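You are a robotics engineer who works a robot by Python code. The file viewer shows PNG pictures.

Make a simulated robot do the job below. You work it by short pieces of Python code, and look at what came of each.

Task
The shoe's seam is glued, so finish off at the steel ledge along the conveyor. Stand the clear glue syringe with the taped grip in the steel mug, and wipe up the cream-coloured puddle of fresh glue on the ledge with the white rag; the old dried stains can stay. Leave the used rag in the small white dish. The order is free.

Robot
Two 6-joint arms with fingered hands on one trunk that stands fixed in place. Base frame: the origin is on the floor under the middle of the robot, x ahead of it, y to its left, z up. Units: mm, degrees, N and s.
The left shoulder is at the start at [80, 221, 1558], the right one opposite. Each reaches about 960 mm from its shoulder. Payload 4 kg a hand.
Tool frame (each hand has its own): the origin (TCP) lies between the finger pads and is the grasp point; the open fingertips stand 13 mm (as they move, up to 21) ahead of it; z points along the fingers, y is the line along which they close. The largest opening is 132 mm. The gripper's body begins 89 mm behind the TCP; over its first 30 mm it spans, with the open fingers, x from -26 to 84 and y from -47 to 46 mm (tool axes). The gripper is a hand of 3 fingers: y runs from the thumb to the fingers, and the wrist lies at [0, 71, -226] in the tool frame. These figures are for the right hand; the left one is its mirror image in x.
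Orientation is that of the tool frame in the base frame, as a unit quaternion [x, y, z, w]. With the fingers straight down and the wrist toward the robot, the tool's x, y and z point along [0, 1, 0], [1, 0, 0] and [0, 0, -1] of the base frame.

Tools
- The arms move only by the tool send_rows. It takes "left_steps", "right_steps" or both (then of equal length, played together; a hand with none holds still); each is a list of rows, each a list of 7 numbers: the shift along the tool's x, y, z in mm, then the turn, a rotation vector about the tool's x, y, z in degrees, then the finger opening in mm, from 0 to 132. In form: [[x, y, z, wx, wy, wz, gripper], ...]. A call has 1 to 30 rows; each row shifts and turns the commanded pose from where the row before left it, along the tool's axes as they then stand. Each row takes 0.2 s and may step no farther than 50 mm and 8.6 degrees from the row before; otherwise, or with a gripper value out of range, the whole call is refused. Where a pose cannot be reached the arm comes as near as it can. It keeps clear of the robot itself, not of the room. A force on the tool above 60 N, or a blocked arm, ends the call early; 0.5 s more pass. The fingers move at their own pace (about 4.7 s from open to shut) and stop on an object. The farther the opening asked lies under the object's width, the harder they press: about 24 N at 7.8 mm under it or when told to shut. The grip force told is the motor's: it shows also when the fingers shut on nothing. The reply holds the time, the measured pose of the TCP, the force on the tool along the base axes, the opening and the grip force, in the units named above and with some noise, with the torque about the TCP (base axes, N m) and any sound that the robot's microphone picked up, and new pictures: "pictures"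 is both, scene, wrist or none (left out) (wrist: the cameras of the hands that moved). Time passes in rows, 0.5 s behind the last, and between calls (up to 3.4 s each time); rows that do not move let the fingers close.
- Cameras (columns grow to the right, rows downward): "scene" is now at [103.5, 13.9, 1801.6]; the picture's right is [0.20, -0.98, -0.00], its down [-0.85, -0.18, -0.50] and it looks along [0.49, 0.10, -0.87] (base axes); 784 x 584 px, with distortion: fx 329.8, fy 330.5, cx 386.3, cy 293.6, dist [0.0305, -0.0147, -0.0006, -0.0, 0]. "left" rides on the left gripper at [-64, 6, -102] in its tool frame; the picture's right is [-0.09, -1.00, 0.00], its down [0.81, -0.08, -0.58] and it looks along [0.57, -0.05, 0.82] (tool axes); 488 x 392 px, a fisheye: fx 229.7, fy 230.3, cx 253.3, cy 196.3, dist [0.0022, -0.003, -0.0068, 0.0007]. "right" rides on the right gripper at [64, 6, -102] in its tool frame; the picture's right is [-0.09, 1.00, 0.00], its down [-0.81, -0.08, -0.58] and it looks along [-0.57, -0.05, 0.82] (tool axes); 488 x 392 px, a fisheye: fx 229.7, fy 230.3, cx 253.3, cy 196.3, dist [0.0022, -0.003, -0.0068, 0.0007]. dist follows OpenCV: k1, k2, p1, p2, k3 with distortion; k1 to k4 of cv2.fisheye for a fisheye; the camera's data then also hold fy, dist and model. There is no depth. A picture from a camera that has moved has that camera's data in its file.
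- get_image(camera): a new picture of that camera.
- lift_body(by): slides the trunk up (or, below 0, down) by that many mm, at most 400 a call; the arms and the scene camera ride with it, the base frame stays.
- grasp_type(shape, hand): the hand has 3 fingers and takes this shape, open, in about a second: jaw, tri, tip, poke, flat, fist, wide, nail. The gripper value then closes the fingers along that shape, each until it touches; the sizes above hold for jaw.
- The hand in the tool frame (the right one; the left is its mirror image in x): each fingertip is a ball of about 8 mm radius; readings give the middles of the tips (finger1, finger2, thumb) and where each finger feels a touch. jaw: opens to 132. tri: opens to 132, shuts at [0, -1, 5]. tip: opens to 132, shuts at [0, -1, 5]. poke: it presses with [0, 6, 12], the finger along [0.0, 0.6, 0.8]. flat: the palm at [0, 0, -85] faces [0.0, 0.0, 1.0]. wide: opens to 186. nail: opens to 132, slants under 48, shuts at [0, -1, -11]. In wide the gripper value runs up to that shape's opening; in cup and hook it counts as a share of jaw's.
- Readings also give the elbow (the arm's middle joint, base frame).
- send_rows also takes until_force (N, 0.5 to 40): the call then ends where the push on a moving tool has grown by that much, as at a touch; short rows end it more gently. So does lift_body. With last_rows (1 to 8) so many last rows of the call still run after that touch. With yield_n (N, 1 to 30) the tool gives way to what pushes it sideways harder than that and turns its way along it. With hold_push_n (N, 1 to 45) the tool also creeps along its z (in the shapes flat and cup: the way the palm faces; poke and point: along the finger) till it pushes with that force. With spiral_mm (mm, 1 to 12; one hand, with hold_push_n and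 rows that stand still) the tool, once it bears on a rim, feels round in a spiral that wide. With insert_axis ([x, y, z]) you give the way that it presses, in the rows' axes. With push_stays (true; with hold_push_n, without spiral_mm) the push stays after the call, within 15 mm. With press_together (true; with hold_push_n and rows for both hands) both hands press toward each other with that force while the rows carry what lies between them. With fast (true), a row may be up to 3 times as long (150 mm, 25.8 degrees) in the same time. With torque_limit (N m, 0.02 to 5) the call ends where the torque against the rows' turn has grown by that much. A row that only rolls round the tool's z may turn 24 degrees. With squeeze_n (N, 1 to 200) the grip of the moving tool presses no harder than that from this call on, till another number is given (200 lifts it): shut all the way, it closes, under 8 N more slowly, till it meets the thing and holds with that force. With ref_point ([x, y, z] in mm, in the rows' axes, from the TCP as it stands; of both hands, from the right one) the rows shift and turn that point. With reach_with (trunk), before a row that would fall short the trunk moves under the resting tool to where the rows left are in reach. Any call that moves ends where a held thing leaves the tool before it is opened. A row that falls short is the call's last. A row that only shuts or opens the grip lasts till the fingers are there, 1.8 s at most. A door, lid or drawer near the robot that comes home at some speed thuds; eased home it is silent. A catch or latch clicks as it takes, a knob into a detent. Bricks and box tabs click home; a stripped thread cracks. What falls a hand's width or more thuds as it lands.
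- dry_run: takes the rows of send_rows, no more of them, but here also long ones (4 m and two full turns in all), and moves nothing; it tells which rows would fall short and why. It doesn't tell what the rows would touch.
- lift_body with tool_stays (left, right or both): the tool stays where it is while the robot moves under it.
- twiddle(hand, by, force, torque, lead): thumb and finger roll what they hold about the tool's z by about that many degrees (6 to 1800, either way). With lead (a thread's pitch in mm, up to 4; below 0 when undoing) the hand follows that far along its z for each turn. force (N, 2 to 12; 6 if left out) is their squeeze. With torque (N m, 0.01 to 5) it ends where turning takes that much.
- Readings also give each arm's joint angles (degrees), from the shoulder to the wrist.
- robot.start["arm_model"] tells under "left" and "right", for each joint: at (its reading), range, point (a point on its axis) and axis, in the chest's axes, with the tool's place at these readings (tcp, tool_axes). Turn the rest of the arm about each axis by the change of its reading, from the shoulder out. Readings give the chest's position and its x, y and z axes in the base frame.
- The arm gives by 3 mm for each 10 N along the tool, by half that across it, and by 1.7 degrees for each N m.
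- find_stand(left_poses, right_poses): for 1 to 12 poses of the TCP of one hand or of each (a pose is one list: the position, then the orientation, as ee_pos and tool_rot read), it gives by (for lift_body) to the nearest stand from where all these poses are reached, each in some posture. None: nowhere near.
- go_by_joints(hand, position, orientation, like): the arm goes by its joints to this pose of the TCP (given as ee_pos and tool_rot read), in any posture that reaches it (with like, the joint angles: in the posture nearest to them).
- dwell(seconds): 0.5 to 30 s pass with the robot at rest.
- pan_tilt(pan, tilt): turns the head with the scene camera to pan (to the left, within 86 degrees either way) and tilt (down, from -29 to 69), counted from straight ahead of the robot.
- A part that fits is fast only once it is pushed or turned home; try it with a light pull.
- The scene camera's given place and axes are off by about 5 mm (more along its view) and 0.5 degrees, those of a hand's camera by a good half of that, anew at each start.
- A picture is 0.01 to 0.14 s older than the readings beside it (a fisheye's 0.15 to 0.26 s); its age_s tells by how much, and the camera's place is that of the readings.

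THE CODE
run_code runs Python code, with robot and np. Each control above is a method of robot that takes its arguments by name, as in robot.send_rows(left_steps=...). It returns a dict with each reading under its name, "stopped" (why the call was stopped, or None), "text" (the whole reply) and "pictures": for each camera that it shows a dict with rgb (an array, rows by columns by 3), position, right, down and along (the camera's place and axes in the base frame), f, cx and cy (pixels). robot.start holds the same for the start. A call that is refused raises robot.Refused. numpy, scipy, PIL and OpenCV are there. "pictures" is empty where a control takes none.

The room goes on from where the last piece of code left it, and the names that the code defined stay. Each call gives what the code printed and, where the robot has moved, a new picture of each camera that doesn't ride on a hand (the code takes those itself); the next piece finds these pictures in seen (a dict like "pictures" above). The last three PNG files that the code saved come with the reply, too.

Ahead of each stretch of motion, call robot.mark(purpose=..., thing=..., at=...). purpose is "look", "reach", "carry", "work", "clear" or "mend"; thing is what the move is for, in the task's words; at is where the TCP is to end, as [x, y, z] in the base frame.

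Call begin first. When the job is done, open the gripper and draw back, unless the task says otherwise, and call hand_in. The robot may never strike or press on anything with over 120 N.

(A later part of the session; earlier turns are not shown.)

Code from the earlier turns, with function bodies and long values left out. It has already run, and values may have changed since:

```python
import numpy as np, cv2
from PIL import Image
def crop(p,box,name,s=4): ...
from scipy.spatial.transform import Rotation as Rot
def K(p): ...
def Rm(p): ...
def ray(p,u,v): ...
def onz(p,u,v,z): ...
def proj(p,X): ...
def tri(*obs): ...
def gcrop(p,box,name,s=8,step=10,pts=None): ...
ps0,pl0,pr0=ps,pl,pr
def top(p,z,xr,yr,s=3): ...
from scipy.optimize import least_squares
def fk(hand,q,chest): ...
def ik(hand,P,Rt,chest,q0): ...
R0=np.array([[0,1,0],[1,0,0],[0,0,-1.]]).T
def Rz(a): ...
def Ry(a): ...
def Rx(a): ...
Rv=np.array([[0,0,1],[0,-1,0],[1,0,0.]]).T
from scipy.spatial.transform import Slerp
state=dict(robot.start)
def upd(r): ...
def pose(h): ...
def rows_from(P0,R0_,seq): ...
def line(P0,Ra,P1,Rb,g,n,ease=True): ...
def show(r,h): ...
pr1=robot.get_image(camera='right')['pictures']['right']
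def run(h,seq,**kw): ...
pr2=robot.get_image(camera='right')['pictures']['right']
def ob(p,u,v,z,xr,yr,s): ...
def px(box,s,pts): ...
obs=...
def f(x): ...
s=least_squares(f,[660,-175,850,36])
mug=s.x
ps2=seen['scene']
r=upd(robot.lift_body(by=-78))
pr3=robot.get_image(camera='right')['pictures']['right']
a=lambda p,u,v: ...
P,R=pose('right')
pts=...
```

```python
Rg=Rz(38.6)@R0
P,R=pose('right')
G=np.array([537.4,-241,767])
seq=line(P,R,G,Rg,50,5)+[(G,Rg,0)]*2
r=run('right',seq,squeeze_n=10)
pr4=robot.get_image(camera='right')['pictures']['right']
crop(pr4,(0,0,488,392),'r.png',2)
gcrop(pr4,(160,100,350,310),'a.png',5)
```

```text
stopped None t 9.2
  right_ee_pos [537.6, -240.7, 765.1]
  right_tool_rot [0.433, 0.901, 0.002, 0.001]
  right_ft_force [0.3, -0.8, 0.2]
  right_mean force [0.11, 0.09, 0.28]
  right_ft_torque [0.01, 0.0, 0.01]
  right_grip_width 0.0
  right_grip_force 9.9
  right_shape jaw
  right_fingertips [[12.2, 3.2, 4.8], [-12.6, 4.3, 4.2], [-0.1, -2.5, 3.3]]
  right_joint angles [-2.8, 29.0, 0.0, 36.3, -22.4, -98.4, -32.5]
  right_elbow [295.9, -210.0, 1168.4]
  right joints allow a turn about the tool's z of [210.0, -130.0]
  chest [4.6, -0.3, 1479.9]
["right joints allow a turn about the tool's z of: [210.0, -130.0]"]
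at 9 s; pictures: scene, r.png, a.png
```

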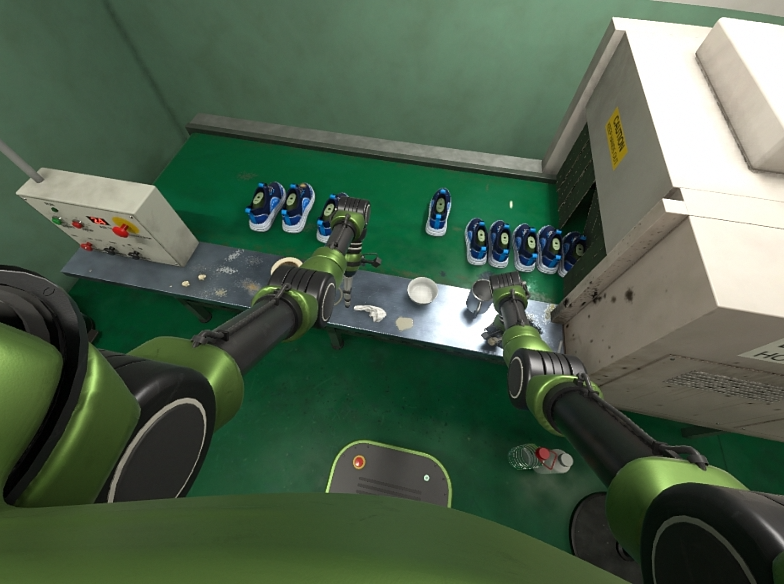

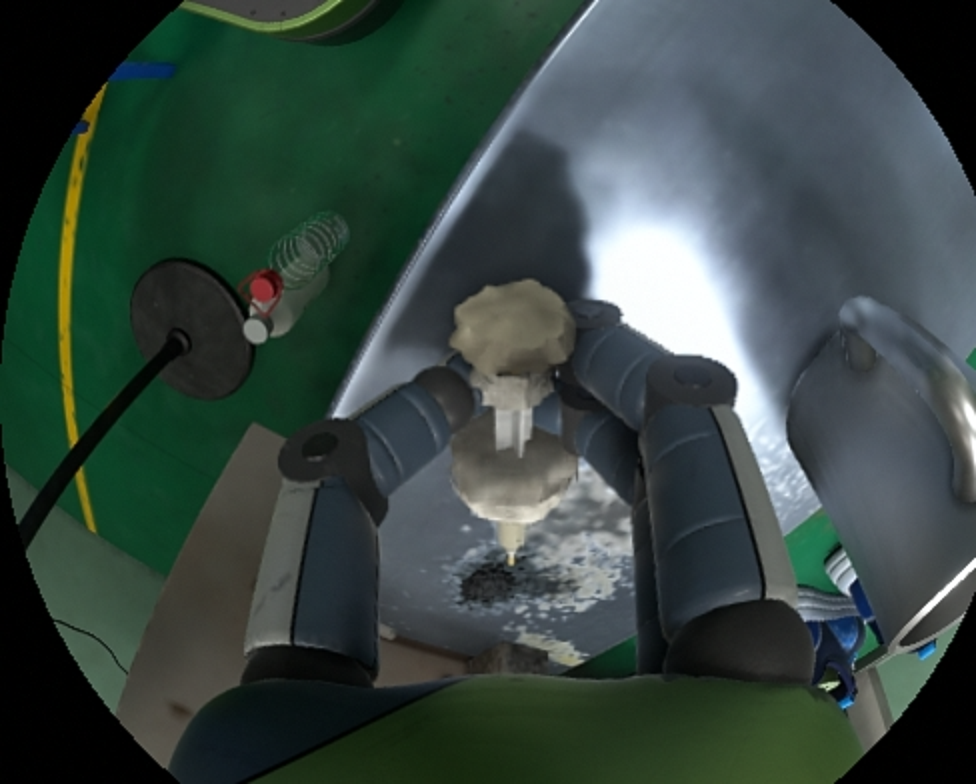

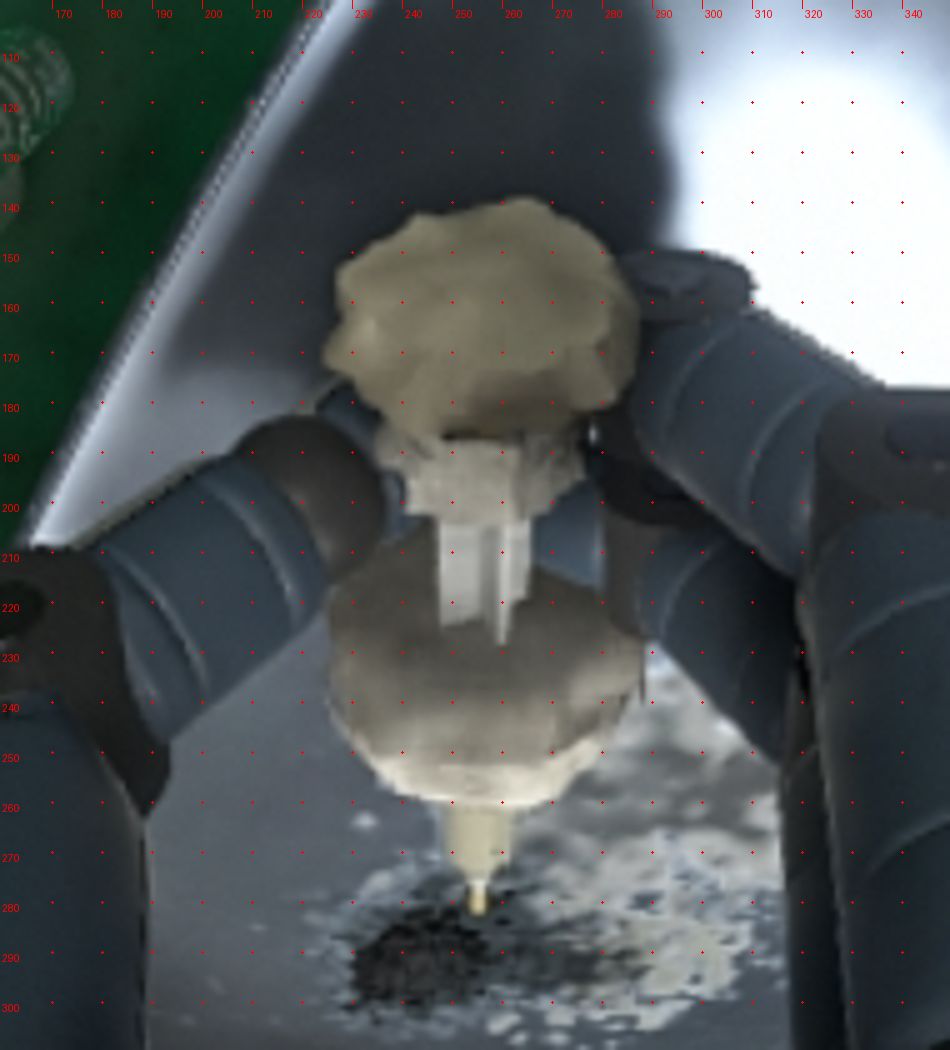

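```python
robot.mark(purpose='mend',thing='glue syringe',at=[537.5,-241,770])
P,R=pose('right')
seq=[(P,R,12),(P+[0,0,1],R,18),(P+[0,0,2.5],R,24),(P+[0,0,4],R,29),(P+[0,0,5],R,32)]
r=run('right',seq)
pr5=robot.get_image(camera='right')['pictures']['right']
gcrop(pr5,(160,100,350,310),'r.png',5)
top(pr5,765,(480,660),(-380,-180),6).save('a.png')
```

```text
stopped None t 11.1
  right_ee_pos [537.6, -240.1, 770.2]
  right_tool_rot [0.432, 0.902, 0.002, 0.001]
  right_ft_force [-0.4, 0.4, 0.3]
  right_ft_torque [0.0, 0.0, 0.01]
  right_grip_width 31.5
  right_grip_force 0.1
  right_shape jaw
  right_fingertips [[12.8, 24.5, 5.3], [-12.3, 24.2, 4.3], [0.2, -24.7, 3.9]]
  right_joint angles [-2.8, 28.0, 0.0, 38.8, -22.5, -99.8, -33.1]
  right_elbow [291.1, -209.5, 1169.0]
  right joints allow a turn about the tool's z of [210.0, -130.0]
  chest [4.5, -0.3, 1479.9]
["right joints allow a turn about the tool's z of: [210.0, -130.0]"]
at 11 s; pictures: scene, r.png, a.png
```

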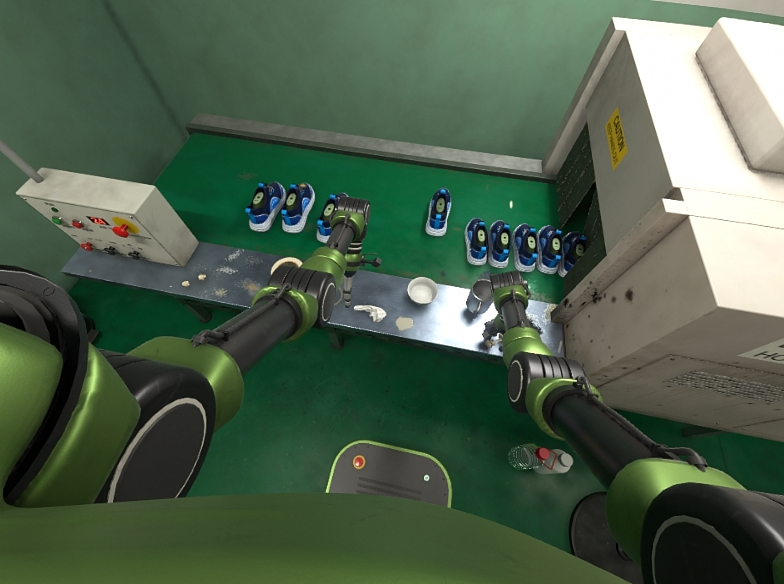

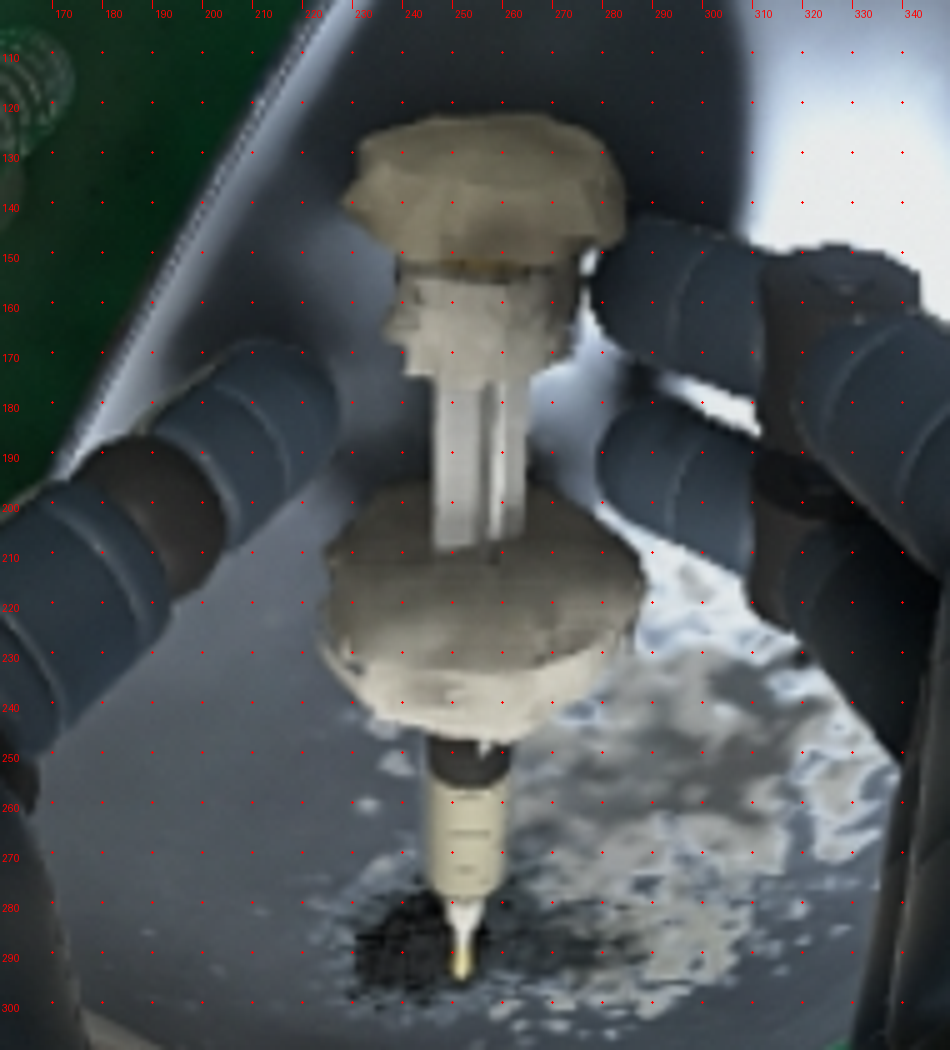

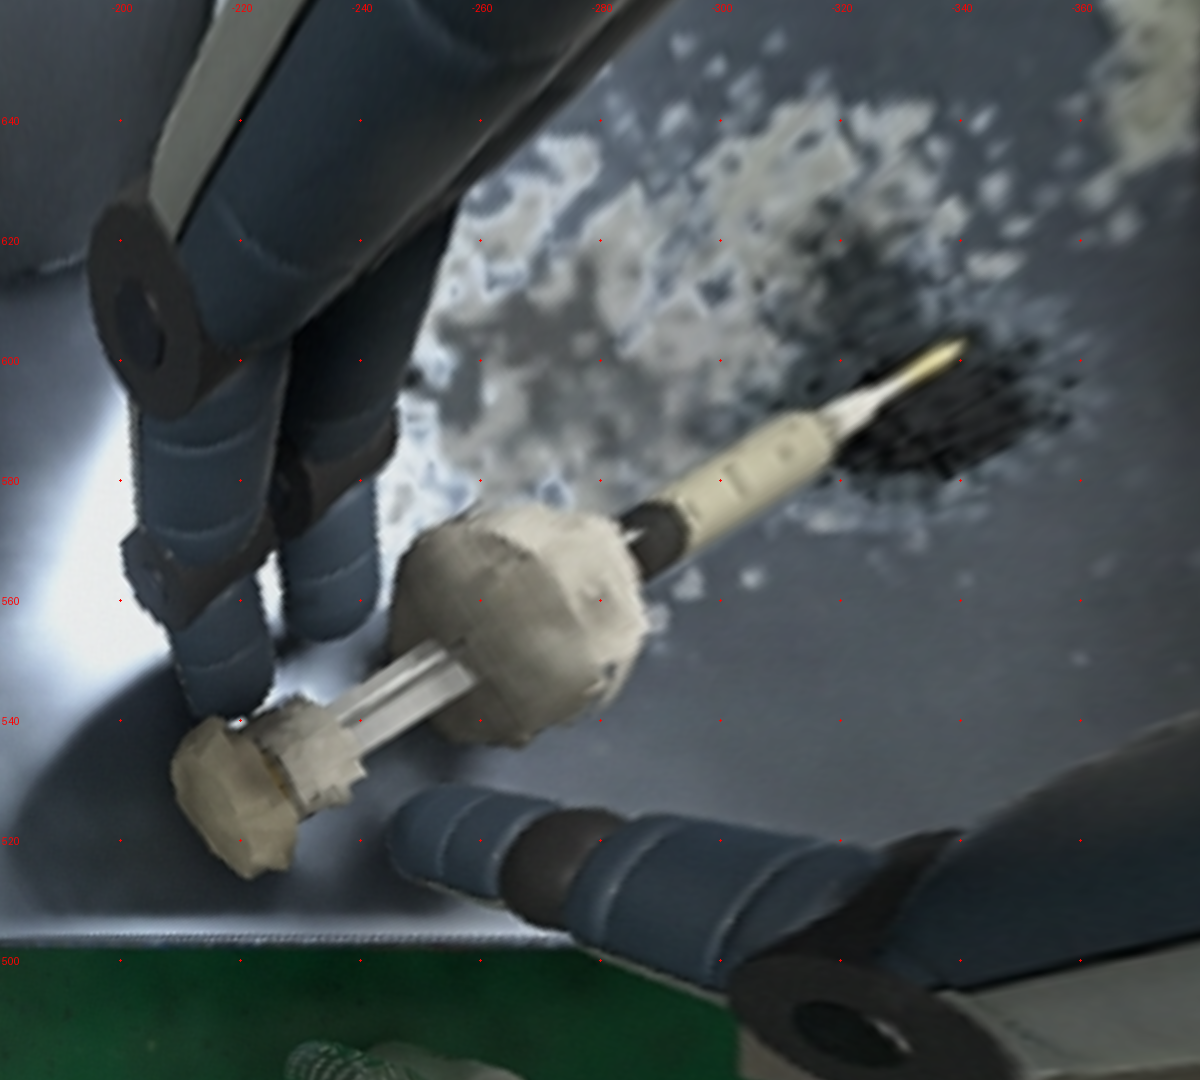

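```python
def avg(cam,n=5):
    L=[robot.get_image(camera=cam)['pictures'][cam] for i in range(n)]
    p=dict(L[-1]); p['rgb']=np.mean([x['rgb'] for x in L],0).round().astype(np.uint8)
    for k in ('position','right','down','along'): p[k]=np.mean([x[k] for x in L],0)
    return p
pr6=avg('right');print(pr6['position'],pr5['position'],pr3['position'],pr2['position'])
gcrop(pr6,(160,100,350,310),'r.png',5)
ims=[top(p,748,(490,690),(-390,-190),4) for p in (pr0,pr2,pr3,pr6)]
W=Image.new('RGB',(1600,1600))
for i,im in enumerate(ims): W.paste(im,((i%2)*800,(i//2)*800))
W.save('a.png')
```

```text
[ 502.8 -186.6  871.5] [ 502.8 -186.6  871.5] [ 498.1 -188.7  897. ] [ 496.7 -189.   975. ]
at 11 s; pictures: r.png, a.png
```

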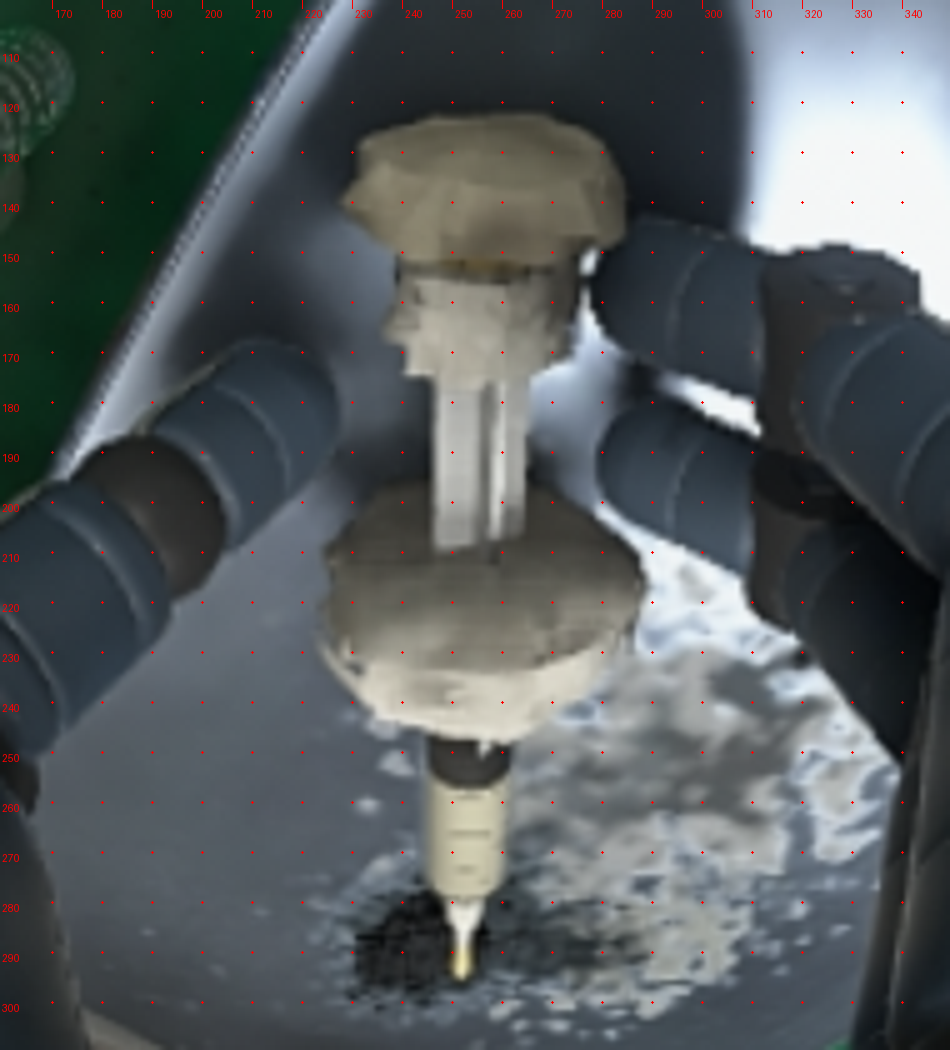

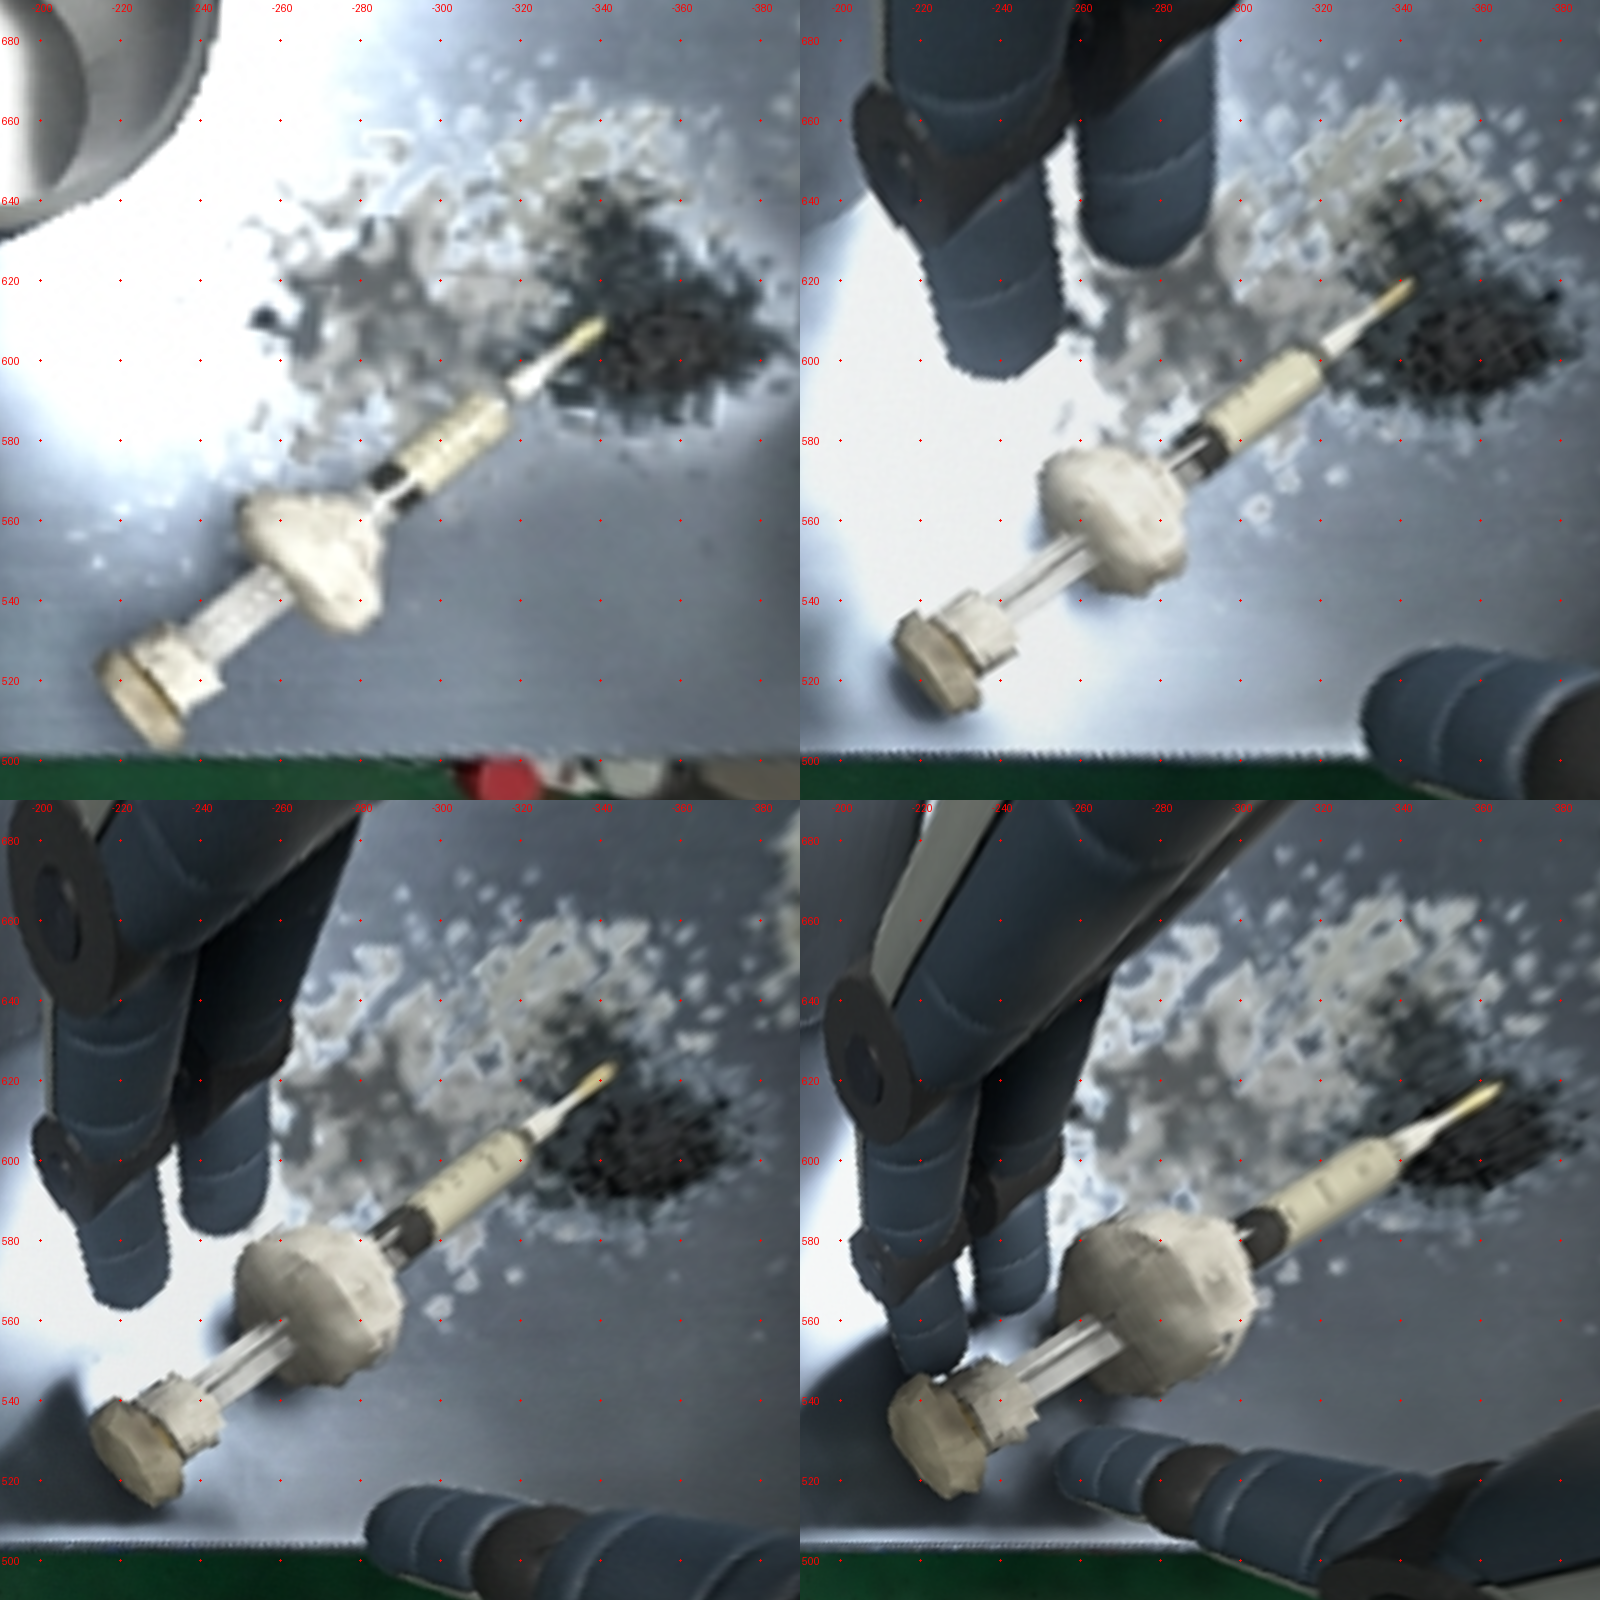

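```python
robot.mark(purpose='mend',thing='glue syringe',at=[538.4,-239.5,773])
P,R=pose('right')
G=P+R@[0,1,0]+[0,0,3];R1=Rz(-8)@R
seq=line(P,R,G,R1,28,2)+[(G,R1,20),(G,R1,15),(G,R1,0),(G,R1,0)]
r=run('right',seq,squeeze_n=5)
pr7=robot.get_image(camera='right')['pictures']['right']
gcrop(pr7,(160,100,350,310),'r.png',5)
```

```text
stopped None t 14.1
  right_ee_pos [538.5, -238.9, 773.5]
  right_tool_rot [0.496, 0.868, -0.001, 0.002]
  right_ft_force [-0.8, -0.4, -0.6]
  right_mean force [-0.04, 0.02, -0.04]
  right_ft_torque [0.02, 0.01, -0.02]
  right_grip_width 8.4
  right_grip_force 4.9
  right_shape jaw
  right_fingertips [[11.9, 13.1, 5.8], [-11.9, 9.4, 5.8], [-0.1, -11.8, 3.7]]
  right_touch [[12.7, 8.1, 5.4], [-10.8, 3.9, 5.5], [-0.1, -4.8, 4.2]]
  right_joint angles [-2.1, 29.4, 0.0, 37.2, -18.5, -102.1, -26.5]
  right_elbow [295.0, -210.2, 1173.3]
  right joints allow a turn about the tool's z of [200.0, -140.0]
  chest [4.6, -0.3, 1479.9]
["right joints allow a turn about the tool's z of: [200.0, -140.0]"]
at 14 s; pictures: scene, r.png
```

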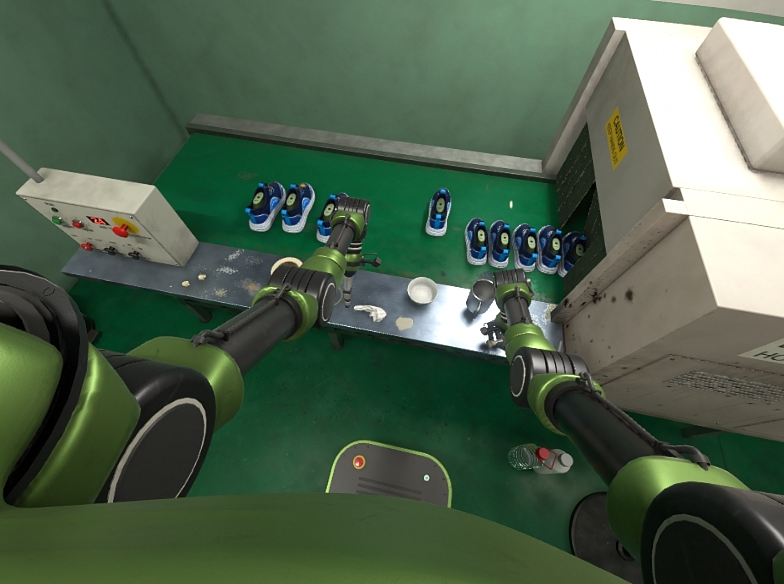

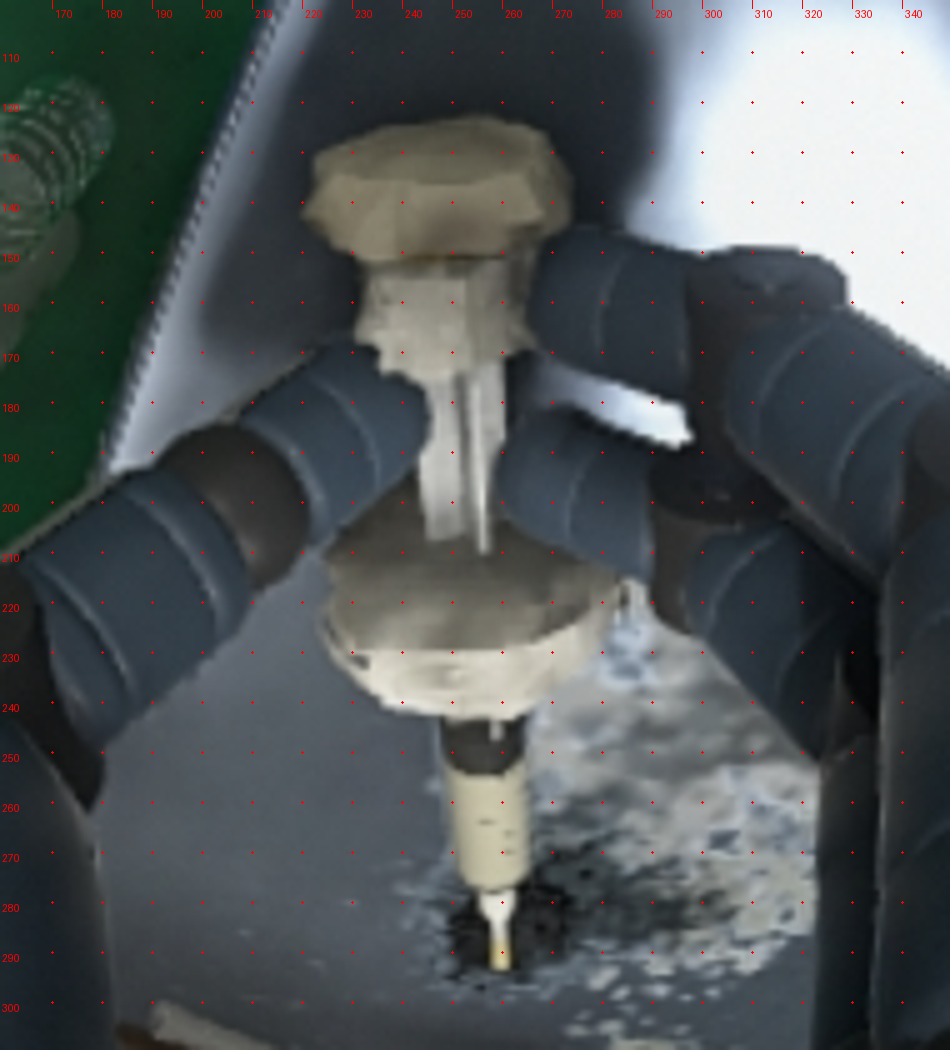

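```python
robot.mark(purpose='carry',thing='glue syringe',at=[676,-176,866])
P,R=pose('right')
r=run('right',line(P,R,P+[4,4,36],R,0,4))
pr8=robot.get_image(camera='right')['pictures']['right']
gcrop(pr8,(160,100,350,310),'r.png',5)
def tool_pt(p,h,u,v,zt):
    P,R=pose(h);o,d=ray(p,u,v);o=R.T@(o-P);d=R.T@d;return o+d*(zt-o[2])/d[2]
print(tool_pt(pr8,'right',259.5,293,5),tool_pt(pr8,'right',247,137,5))
P,R=pose('right');ch=np.array(state['chest position'])
tipT=np.array([-113,2,5.])
Re=Rz(10)@Ry(14)@Rv
Pe=np.array([662,-178,862])-Re@tipT;print(Pe)
def bez(Ps,t):
    Ps=[np.array(p,float) for p in Ps]
    while len(Ps)>1: Ps=[a*(1-t)+b*t for a,b in zip(Ps[:-1],Ps[1:])]
    return Ps[0]
def ease(t,k=.5): return (1-k)*t+k*t*t*(3-2*t)
sl=Slerp([0,1],Rot.from_matrix([R,Re]));n=21;seq=[];q=state['right_joint angles']
for i in range(1,n+1):
    t=min(1,ease(i/n));p=bez([P,[565,-195,845],[590,-165,975],Pe],t);Rr=sl(t).as_matrix();seq.append((p,Rr,0))
    q,e=ik('right',p,Rr,ch,q);print(p,'tip',p+Rr@tipT,'wrist',p+Rr@[0,71,-226],q,round(e,1))
print(robot.dry_run(right_steps=rows_from(P,R,seq))['text'])
```

```text
stopped None t 15.4
  right_ee_pos [542.8, -234.5, 808.6]
  right_tool_rot [0.496, 0.868, 0.0, 0.003]
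  right_ft_force [1.1, 0.2, -0.4]
  right_ft_torque [0.03, 0.01, 0.04]
  right_grip_width 8.3
  right_grip_force 5.3
  right_shape jaw
  right_fingertips [[12.3, 14.8, 4.4], [-11.9, 9.4, 5.8], [-0.6, -12.9, 4.0]]
  right_touch [[11.8, 8.5, 5.1], [-10.6, 2.7, 4.8], [0.8, -5.5, 3.8]]
  right_joint angles [-2.5, 25.7, 0.0, 49.9, -19.1, -110.8, -29.1]
  right_elbow [277.5, -212.7, 1158.5]
  right joints allow a turn about the tool's z of [200.0, -140.0]
  chest [4.4, -0.4, 1479.9]
["right joints allow a turn about the tool's z of: [200.0, -140.0]"]
[-116.8   -5.6    5. ] [23.7 -1.6  5. ]
[ 683.8 -172.1  972.9]
[ 544.6 -231.3  811.8] tip [ 599.6 -329.9  804.7] wrist [ 602.  -205.7 1040.2] [  -1.7   26.5    0.    49.1  -16.  -110.1  -27.6] 0.0
[ 546.9 -227.5  816.2] tip [ 596.7 -328.4  805.6] wrist [ 600.4 -215.4 1046.6] [  -0.6   25.5    0.    51.8  -12.6 -110.9  -26.3] 0.0
[ 549.5 -223.1  822. ] tip [ 593.4 -326.3  807. ] wrist [ 597.7 -226.6 1053.9] [   0.6   24.4    0.    54.9   -8.5 -111.7  -24.7] 0.0
[ 552.7 -218.2  829.3] tip [ 589.8 -323.2  809.1] wrist [ 593.5 -239.  1061.7] [   2.    23.1    0.    58.2   -3.8 -112.5  -22.6] 0.0
[ 556.3 -213.1  838. ] tip [ 586.  -319.1  811.9] wrist [ 587.7 -252.  1069.6] [   3.5   21.7    0.    61.7    1.4 -113.1  -20.1] 0.0
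[ 560.3 -207.9  848.3] tip [ 582.3 -313.9  815.4] wrist [ 580.3 -265.4 1077.2] [   5.    20.2    0.    65.3    7.1 -113.4  -17.1] 0.0
[ 565.  -202.6  859.7] tip [ 579.1 -307.4  819.6] wrist [ 571.3 -278.3 1084.1] [   6.6   18.6    0.    68.9   13.1 -113.2  -13.7] 0.0
[ 570.2 -197.4  872.2] tip [ 576.6 -299.7  824.2] wrist [ 560.9 -290.4 1089.9] [   8.1   16.9    0.    72.2   19.4 -112.4  -10. ] 0.0
[ 576.2 -192.5  885.3] tip [ 575.1 -290.8  829.3] wrist [ 549.6 -301.1 1094.1] [   9.6   15.2    0.    75.4   25.7 -111.    -6.1] 0.0
[ 582.8 -188.   898.6] tip [ 575.  -280.9  834.6] wrist [ 537.7 -309.9 1096.6] [  10.9   13.5    0.    78.2   32.  -108.8   -2.3] 0.0
[ 590.2 -183.8  911.7] tip [ 576.4 -270.1  839.8] wrist [ 525.7 -316.4 1097.1] [  12.    11.7    0.    80.6   38.  -105.8    1.3] 0.0
[ 598.4 -180.2  924.2] tip [ 579.7 -258.8  844.9] wrist [ 514.2 -320.5 1095.6] [  12.8   10.1    0.    82.5   43.6 -102.     4.5] 0.0
[ 607.3 -177.2  935.7] tip [ 584.7 -247.2  849.7] wrist [ 503.7 -322.  1092. ] [ 13.3   8.6   0.   83.9  48.8 -97.5   7.2] 0.0
[ 616.8 -174.9  945.8] tip [ 591.5 -235.6  853.8] wrist [ 494.7 -321.1 1086.7] [ 13.4   7.2   0.   84.7  53.7 -92.5   9.2] 0.0
[ 626.9 -173.1  954.4] tip [ 600.  -224.4  857.2] wrist [ 487.5 -318.  1079.7] [ 13.3   6.1   0.   85.   58.2 -87.1  10.7] 0.0
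[ 637.2 -171.9  961.2] tip [ 609.7 -213.9  859.9] wrist [ 482.2 -313.1 1071.5] [ 12.8   5.2   0.   84.6  62.5 -81.6  11.5] 0.0
[ 647.6 -171.3  966.4] tip [ 620.4 -204.3  861.6] wrist [ 478.9 -307.  1062.5] [ 12.    4.7   0.   83.8  66.6 -76.   11.6] 0.0
[ 657.9 -171.1  969.8] tip [ 631.6 -195.8  862.6] wrist [ 477.4 -300.1 1053. ] [ 11.1   4.5   0.   82.4  70.7 -70.7  11. ] 0.0
[ 667.5 -171.2  971.8] tip [ 642.6 -188.6  862.9] wrist [ 477.4 -292.9 1043.7] [ 10.1   4.5   0.   80.8  74.7 -65.9  10. ] 0.0
[ 676.3 -171.6  972.7] tip [ 653.  -182.6  862.6] wrist [ 478.5 -286.1 1035.1] [  9.2   4.8   0.   79.   78.6 -61.7   8.4] 0.0
[ 683.8 -172.1  972.9] tip [ 662. -178.  862.] wrist [ 480.2 -280.1 1027.5] [  8.3   5.2   0.   77.2  82.1 -58.4   6.7] 0.0
every row is in reach
right fingertips at the last pose, as now bent (base frame): [[693.0, -185.0, 984.0], [687.0, -182.0, 961.0], [685.0, -159.0, 973.0]]
at 15 s; pictures: scene, r.png
```

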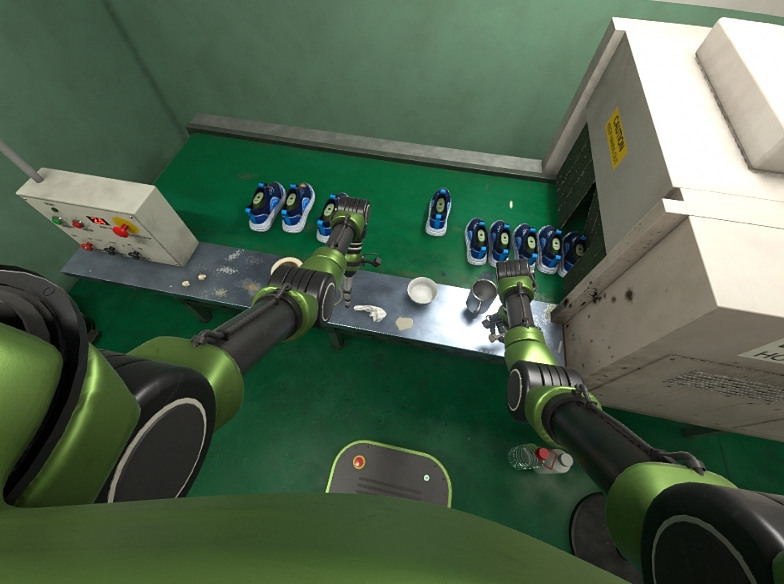

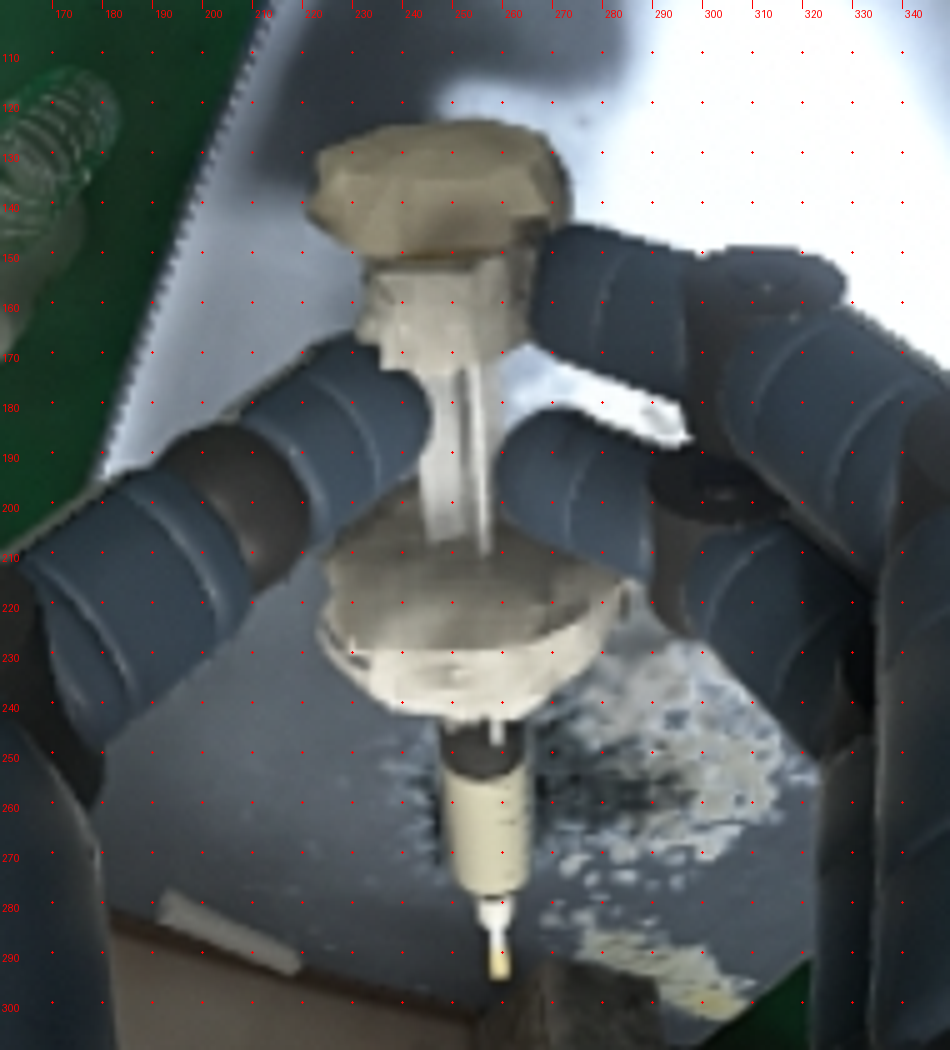

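```python
tipT=np.array([-115,-7,3.])
Re=Rz(10)@Ry(13)@Rv
Pe=np.array([657,-177,864])-Re@tipT;print(Pe)
P,R=pose('right')
sl=Slerp([0,1],Rot.from_matrix([R,Re]));n=21;seq=[]
for i in range(1,n+1):
    t=min(1,ease(i/n));p=bez([P,[563,-197,848],[590,-168,980],Pe],t);seq.append((p,sl(t).as_matrix(),0))
r=run('right',seq)
pr9=robot.get_image(camera='right')['pictures']['right']
ps9=robot.get_image(camera='scene')['pictures']['scene']
P,R=pose('right')
circ=lambda c,r,n=24:np.array([[c[0]+r*np.cos(w),c[1]+r*np.sin(w),c[2]] for w in np.linspace(0,2*np.pi,n,endpoint=False)])
pts=np.vstack([circ(mug[:3],mug[3]),P+R@tipT])
gcrop(pr9,(130,100,380,392),'r.png',4,pts=pts)
gcrop(ps9,(440,210,560,330),'a.png',8,pts=pts)
```

```text
[ 680.8 -179.9  976.7]
stopped None t 20.5
  right_ee_pos [679.4, -181.1, 977.2]
  right_tool_rot [0.78, 0.069, 0.62, -0.054]
  right_ft_force [0.7, -0.2, -0.4]
  right_ft_torque [0.0, 0.0, -0.02]
  right_grip_width 8.4
  right_grip_force 5.3
  right_shape jaw
  right_fingertips [[11.7, 12.8, 5.0], [-11.9, 9.4, 5.8], [-0.6, -12.9, 4.0]]
  right_touch [[12.0, 6.6, 4.6], [-11.3, 3.9, 5.1], [-0.6, -6.0, 3.7]]
  right_joint angles [9.8, 4.0, 0.0, 79.0, 82.6, -60.0, 5.9]
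  right_elbow [139.0, -229.3, 1109.9]
  right joints allow a turn about the tool's z of [80.0, -240.0]
  chest [4.3, 0.5, 1479.4]
["right joints allow a turn about the tool's z of: [80.0, -240.0]"]
at 21 s; pictures: scene, r.png, a.png
```

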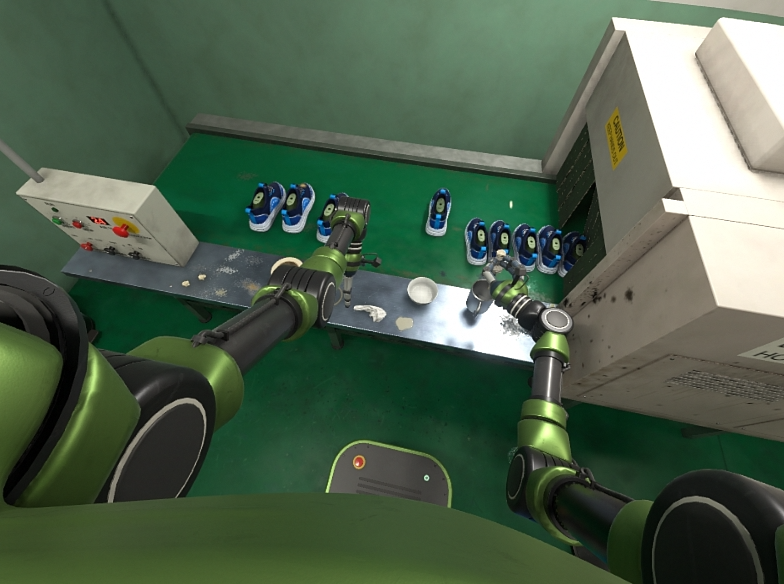

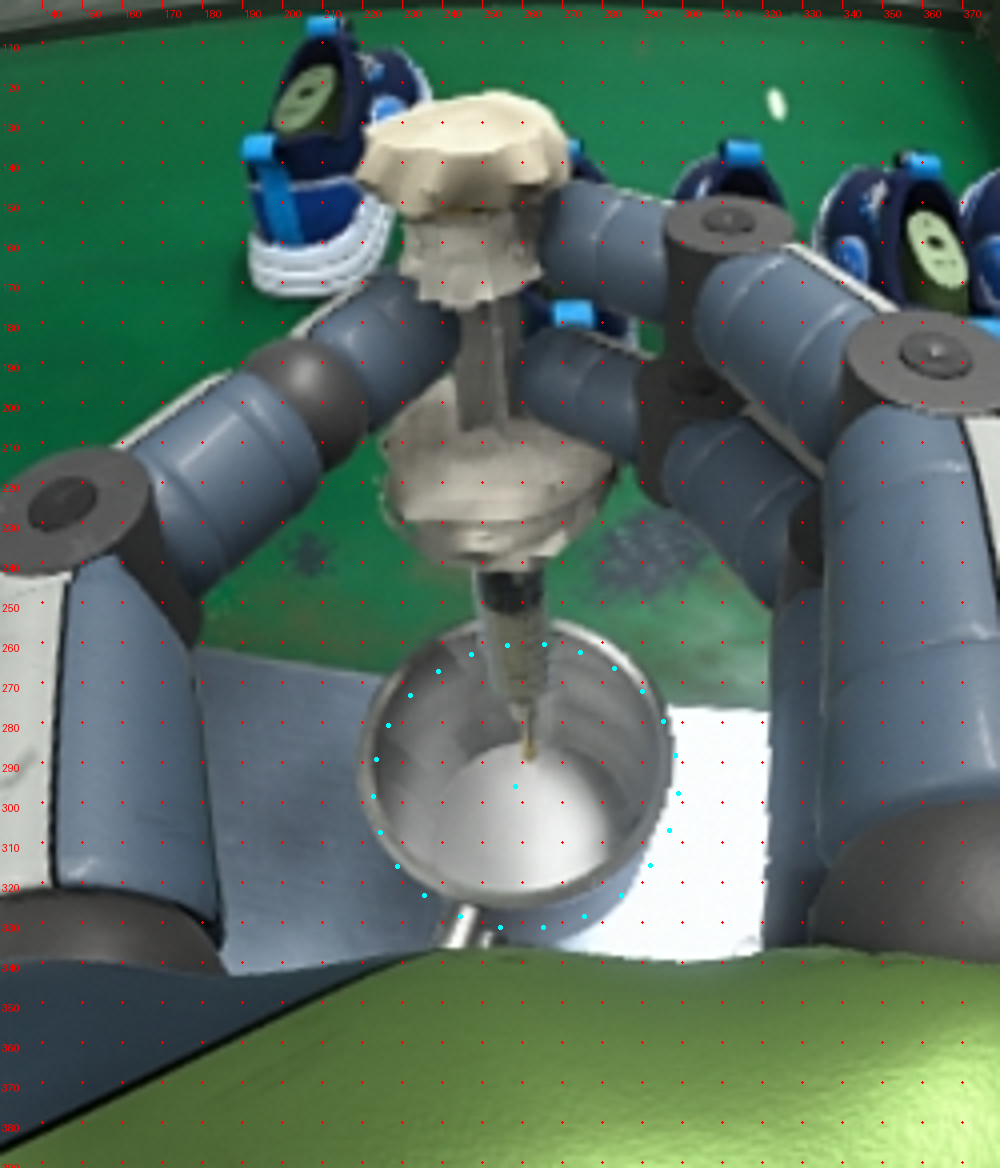

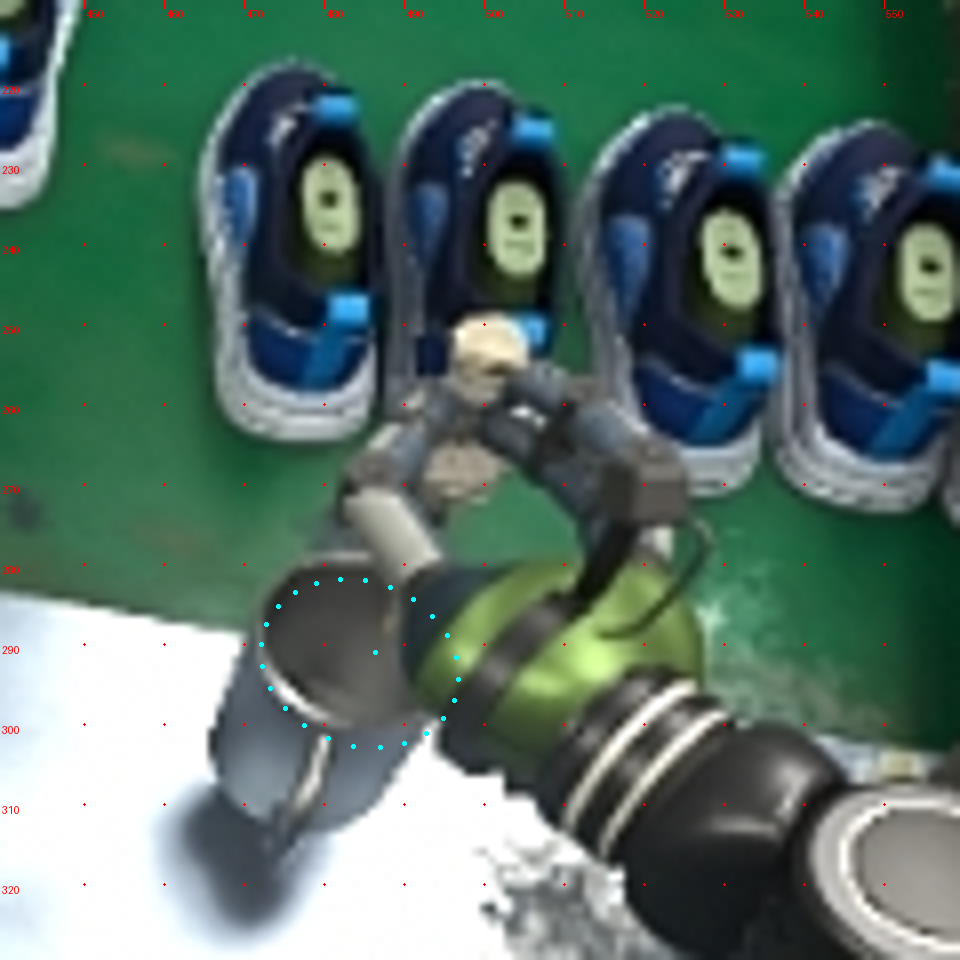

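```python
pr10=avg('right',3)
gcrop(pr10,(200,220,320,345),'r.png',8)
obs2=obs+[(pr9,px((130,100),4,[(365,765),(395,675),(460,628),(590,633),(645,685),(670,765),(650,835),(590,885),(510,902),(440,882),(385,835)]))]
def adj(p,w):
    p=dict(p);M=Rm(p)@Rot.from_rotvec(np.radians(w)).as_matrix();p['right'],p['down'],p['along']=M.T;return p
for fixed in (0,-0.6,-1.0):
    def f(x): return [np.linalg.norm(onz(adj(p,[fixed,0,0]),u,v,x[2])[:2]-x[:2])-x[3] for p,L in obs2 for u,v in L]
    s=least_squares(f,[660,-175,850,36]);print(fixed,s.x,np.sqrt(np.mean(s.fun**2)))
def f(x): return [np.linalg.norm(onz(adj(p,[x[4],x[5],0]),u,v,x[2])[:2]-x[:2])-x[3] for p,L in obs2 for u,v in L]
s=least_squares(f,[660,-175,850,36,0,0]);print(s.x,np.sqrt(np.mean(s.fun**2)))
P,R=pose('right')
o,d=ray(adj(pr9,[-.7,0,0]),262,289);o=R.T@(o-P);d=R.T@d;tp=o+d*(-116-o[0])/d[0];print(tp,P+R@tp)
```

```text
0 [ 667.1 -176.7  840.1   38. ] 2.2722834240926044
-0.6 [ 665.  -178.1  843.4   37.4] 1.9124454302448974
-1.0 [ 663.6 -179.1  845.6   37. ] 1.8366382774476473
[ 665.6 -178.9  846.2   37.4   -0.9    0.8] 0.9813799992363403
[-116.    -3.9    8. ] [ 660.6 -180.6  862.4]
at 21 s; pictures: r.png
```

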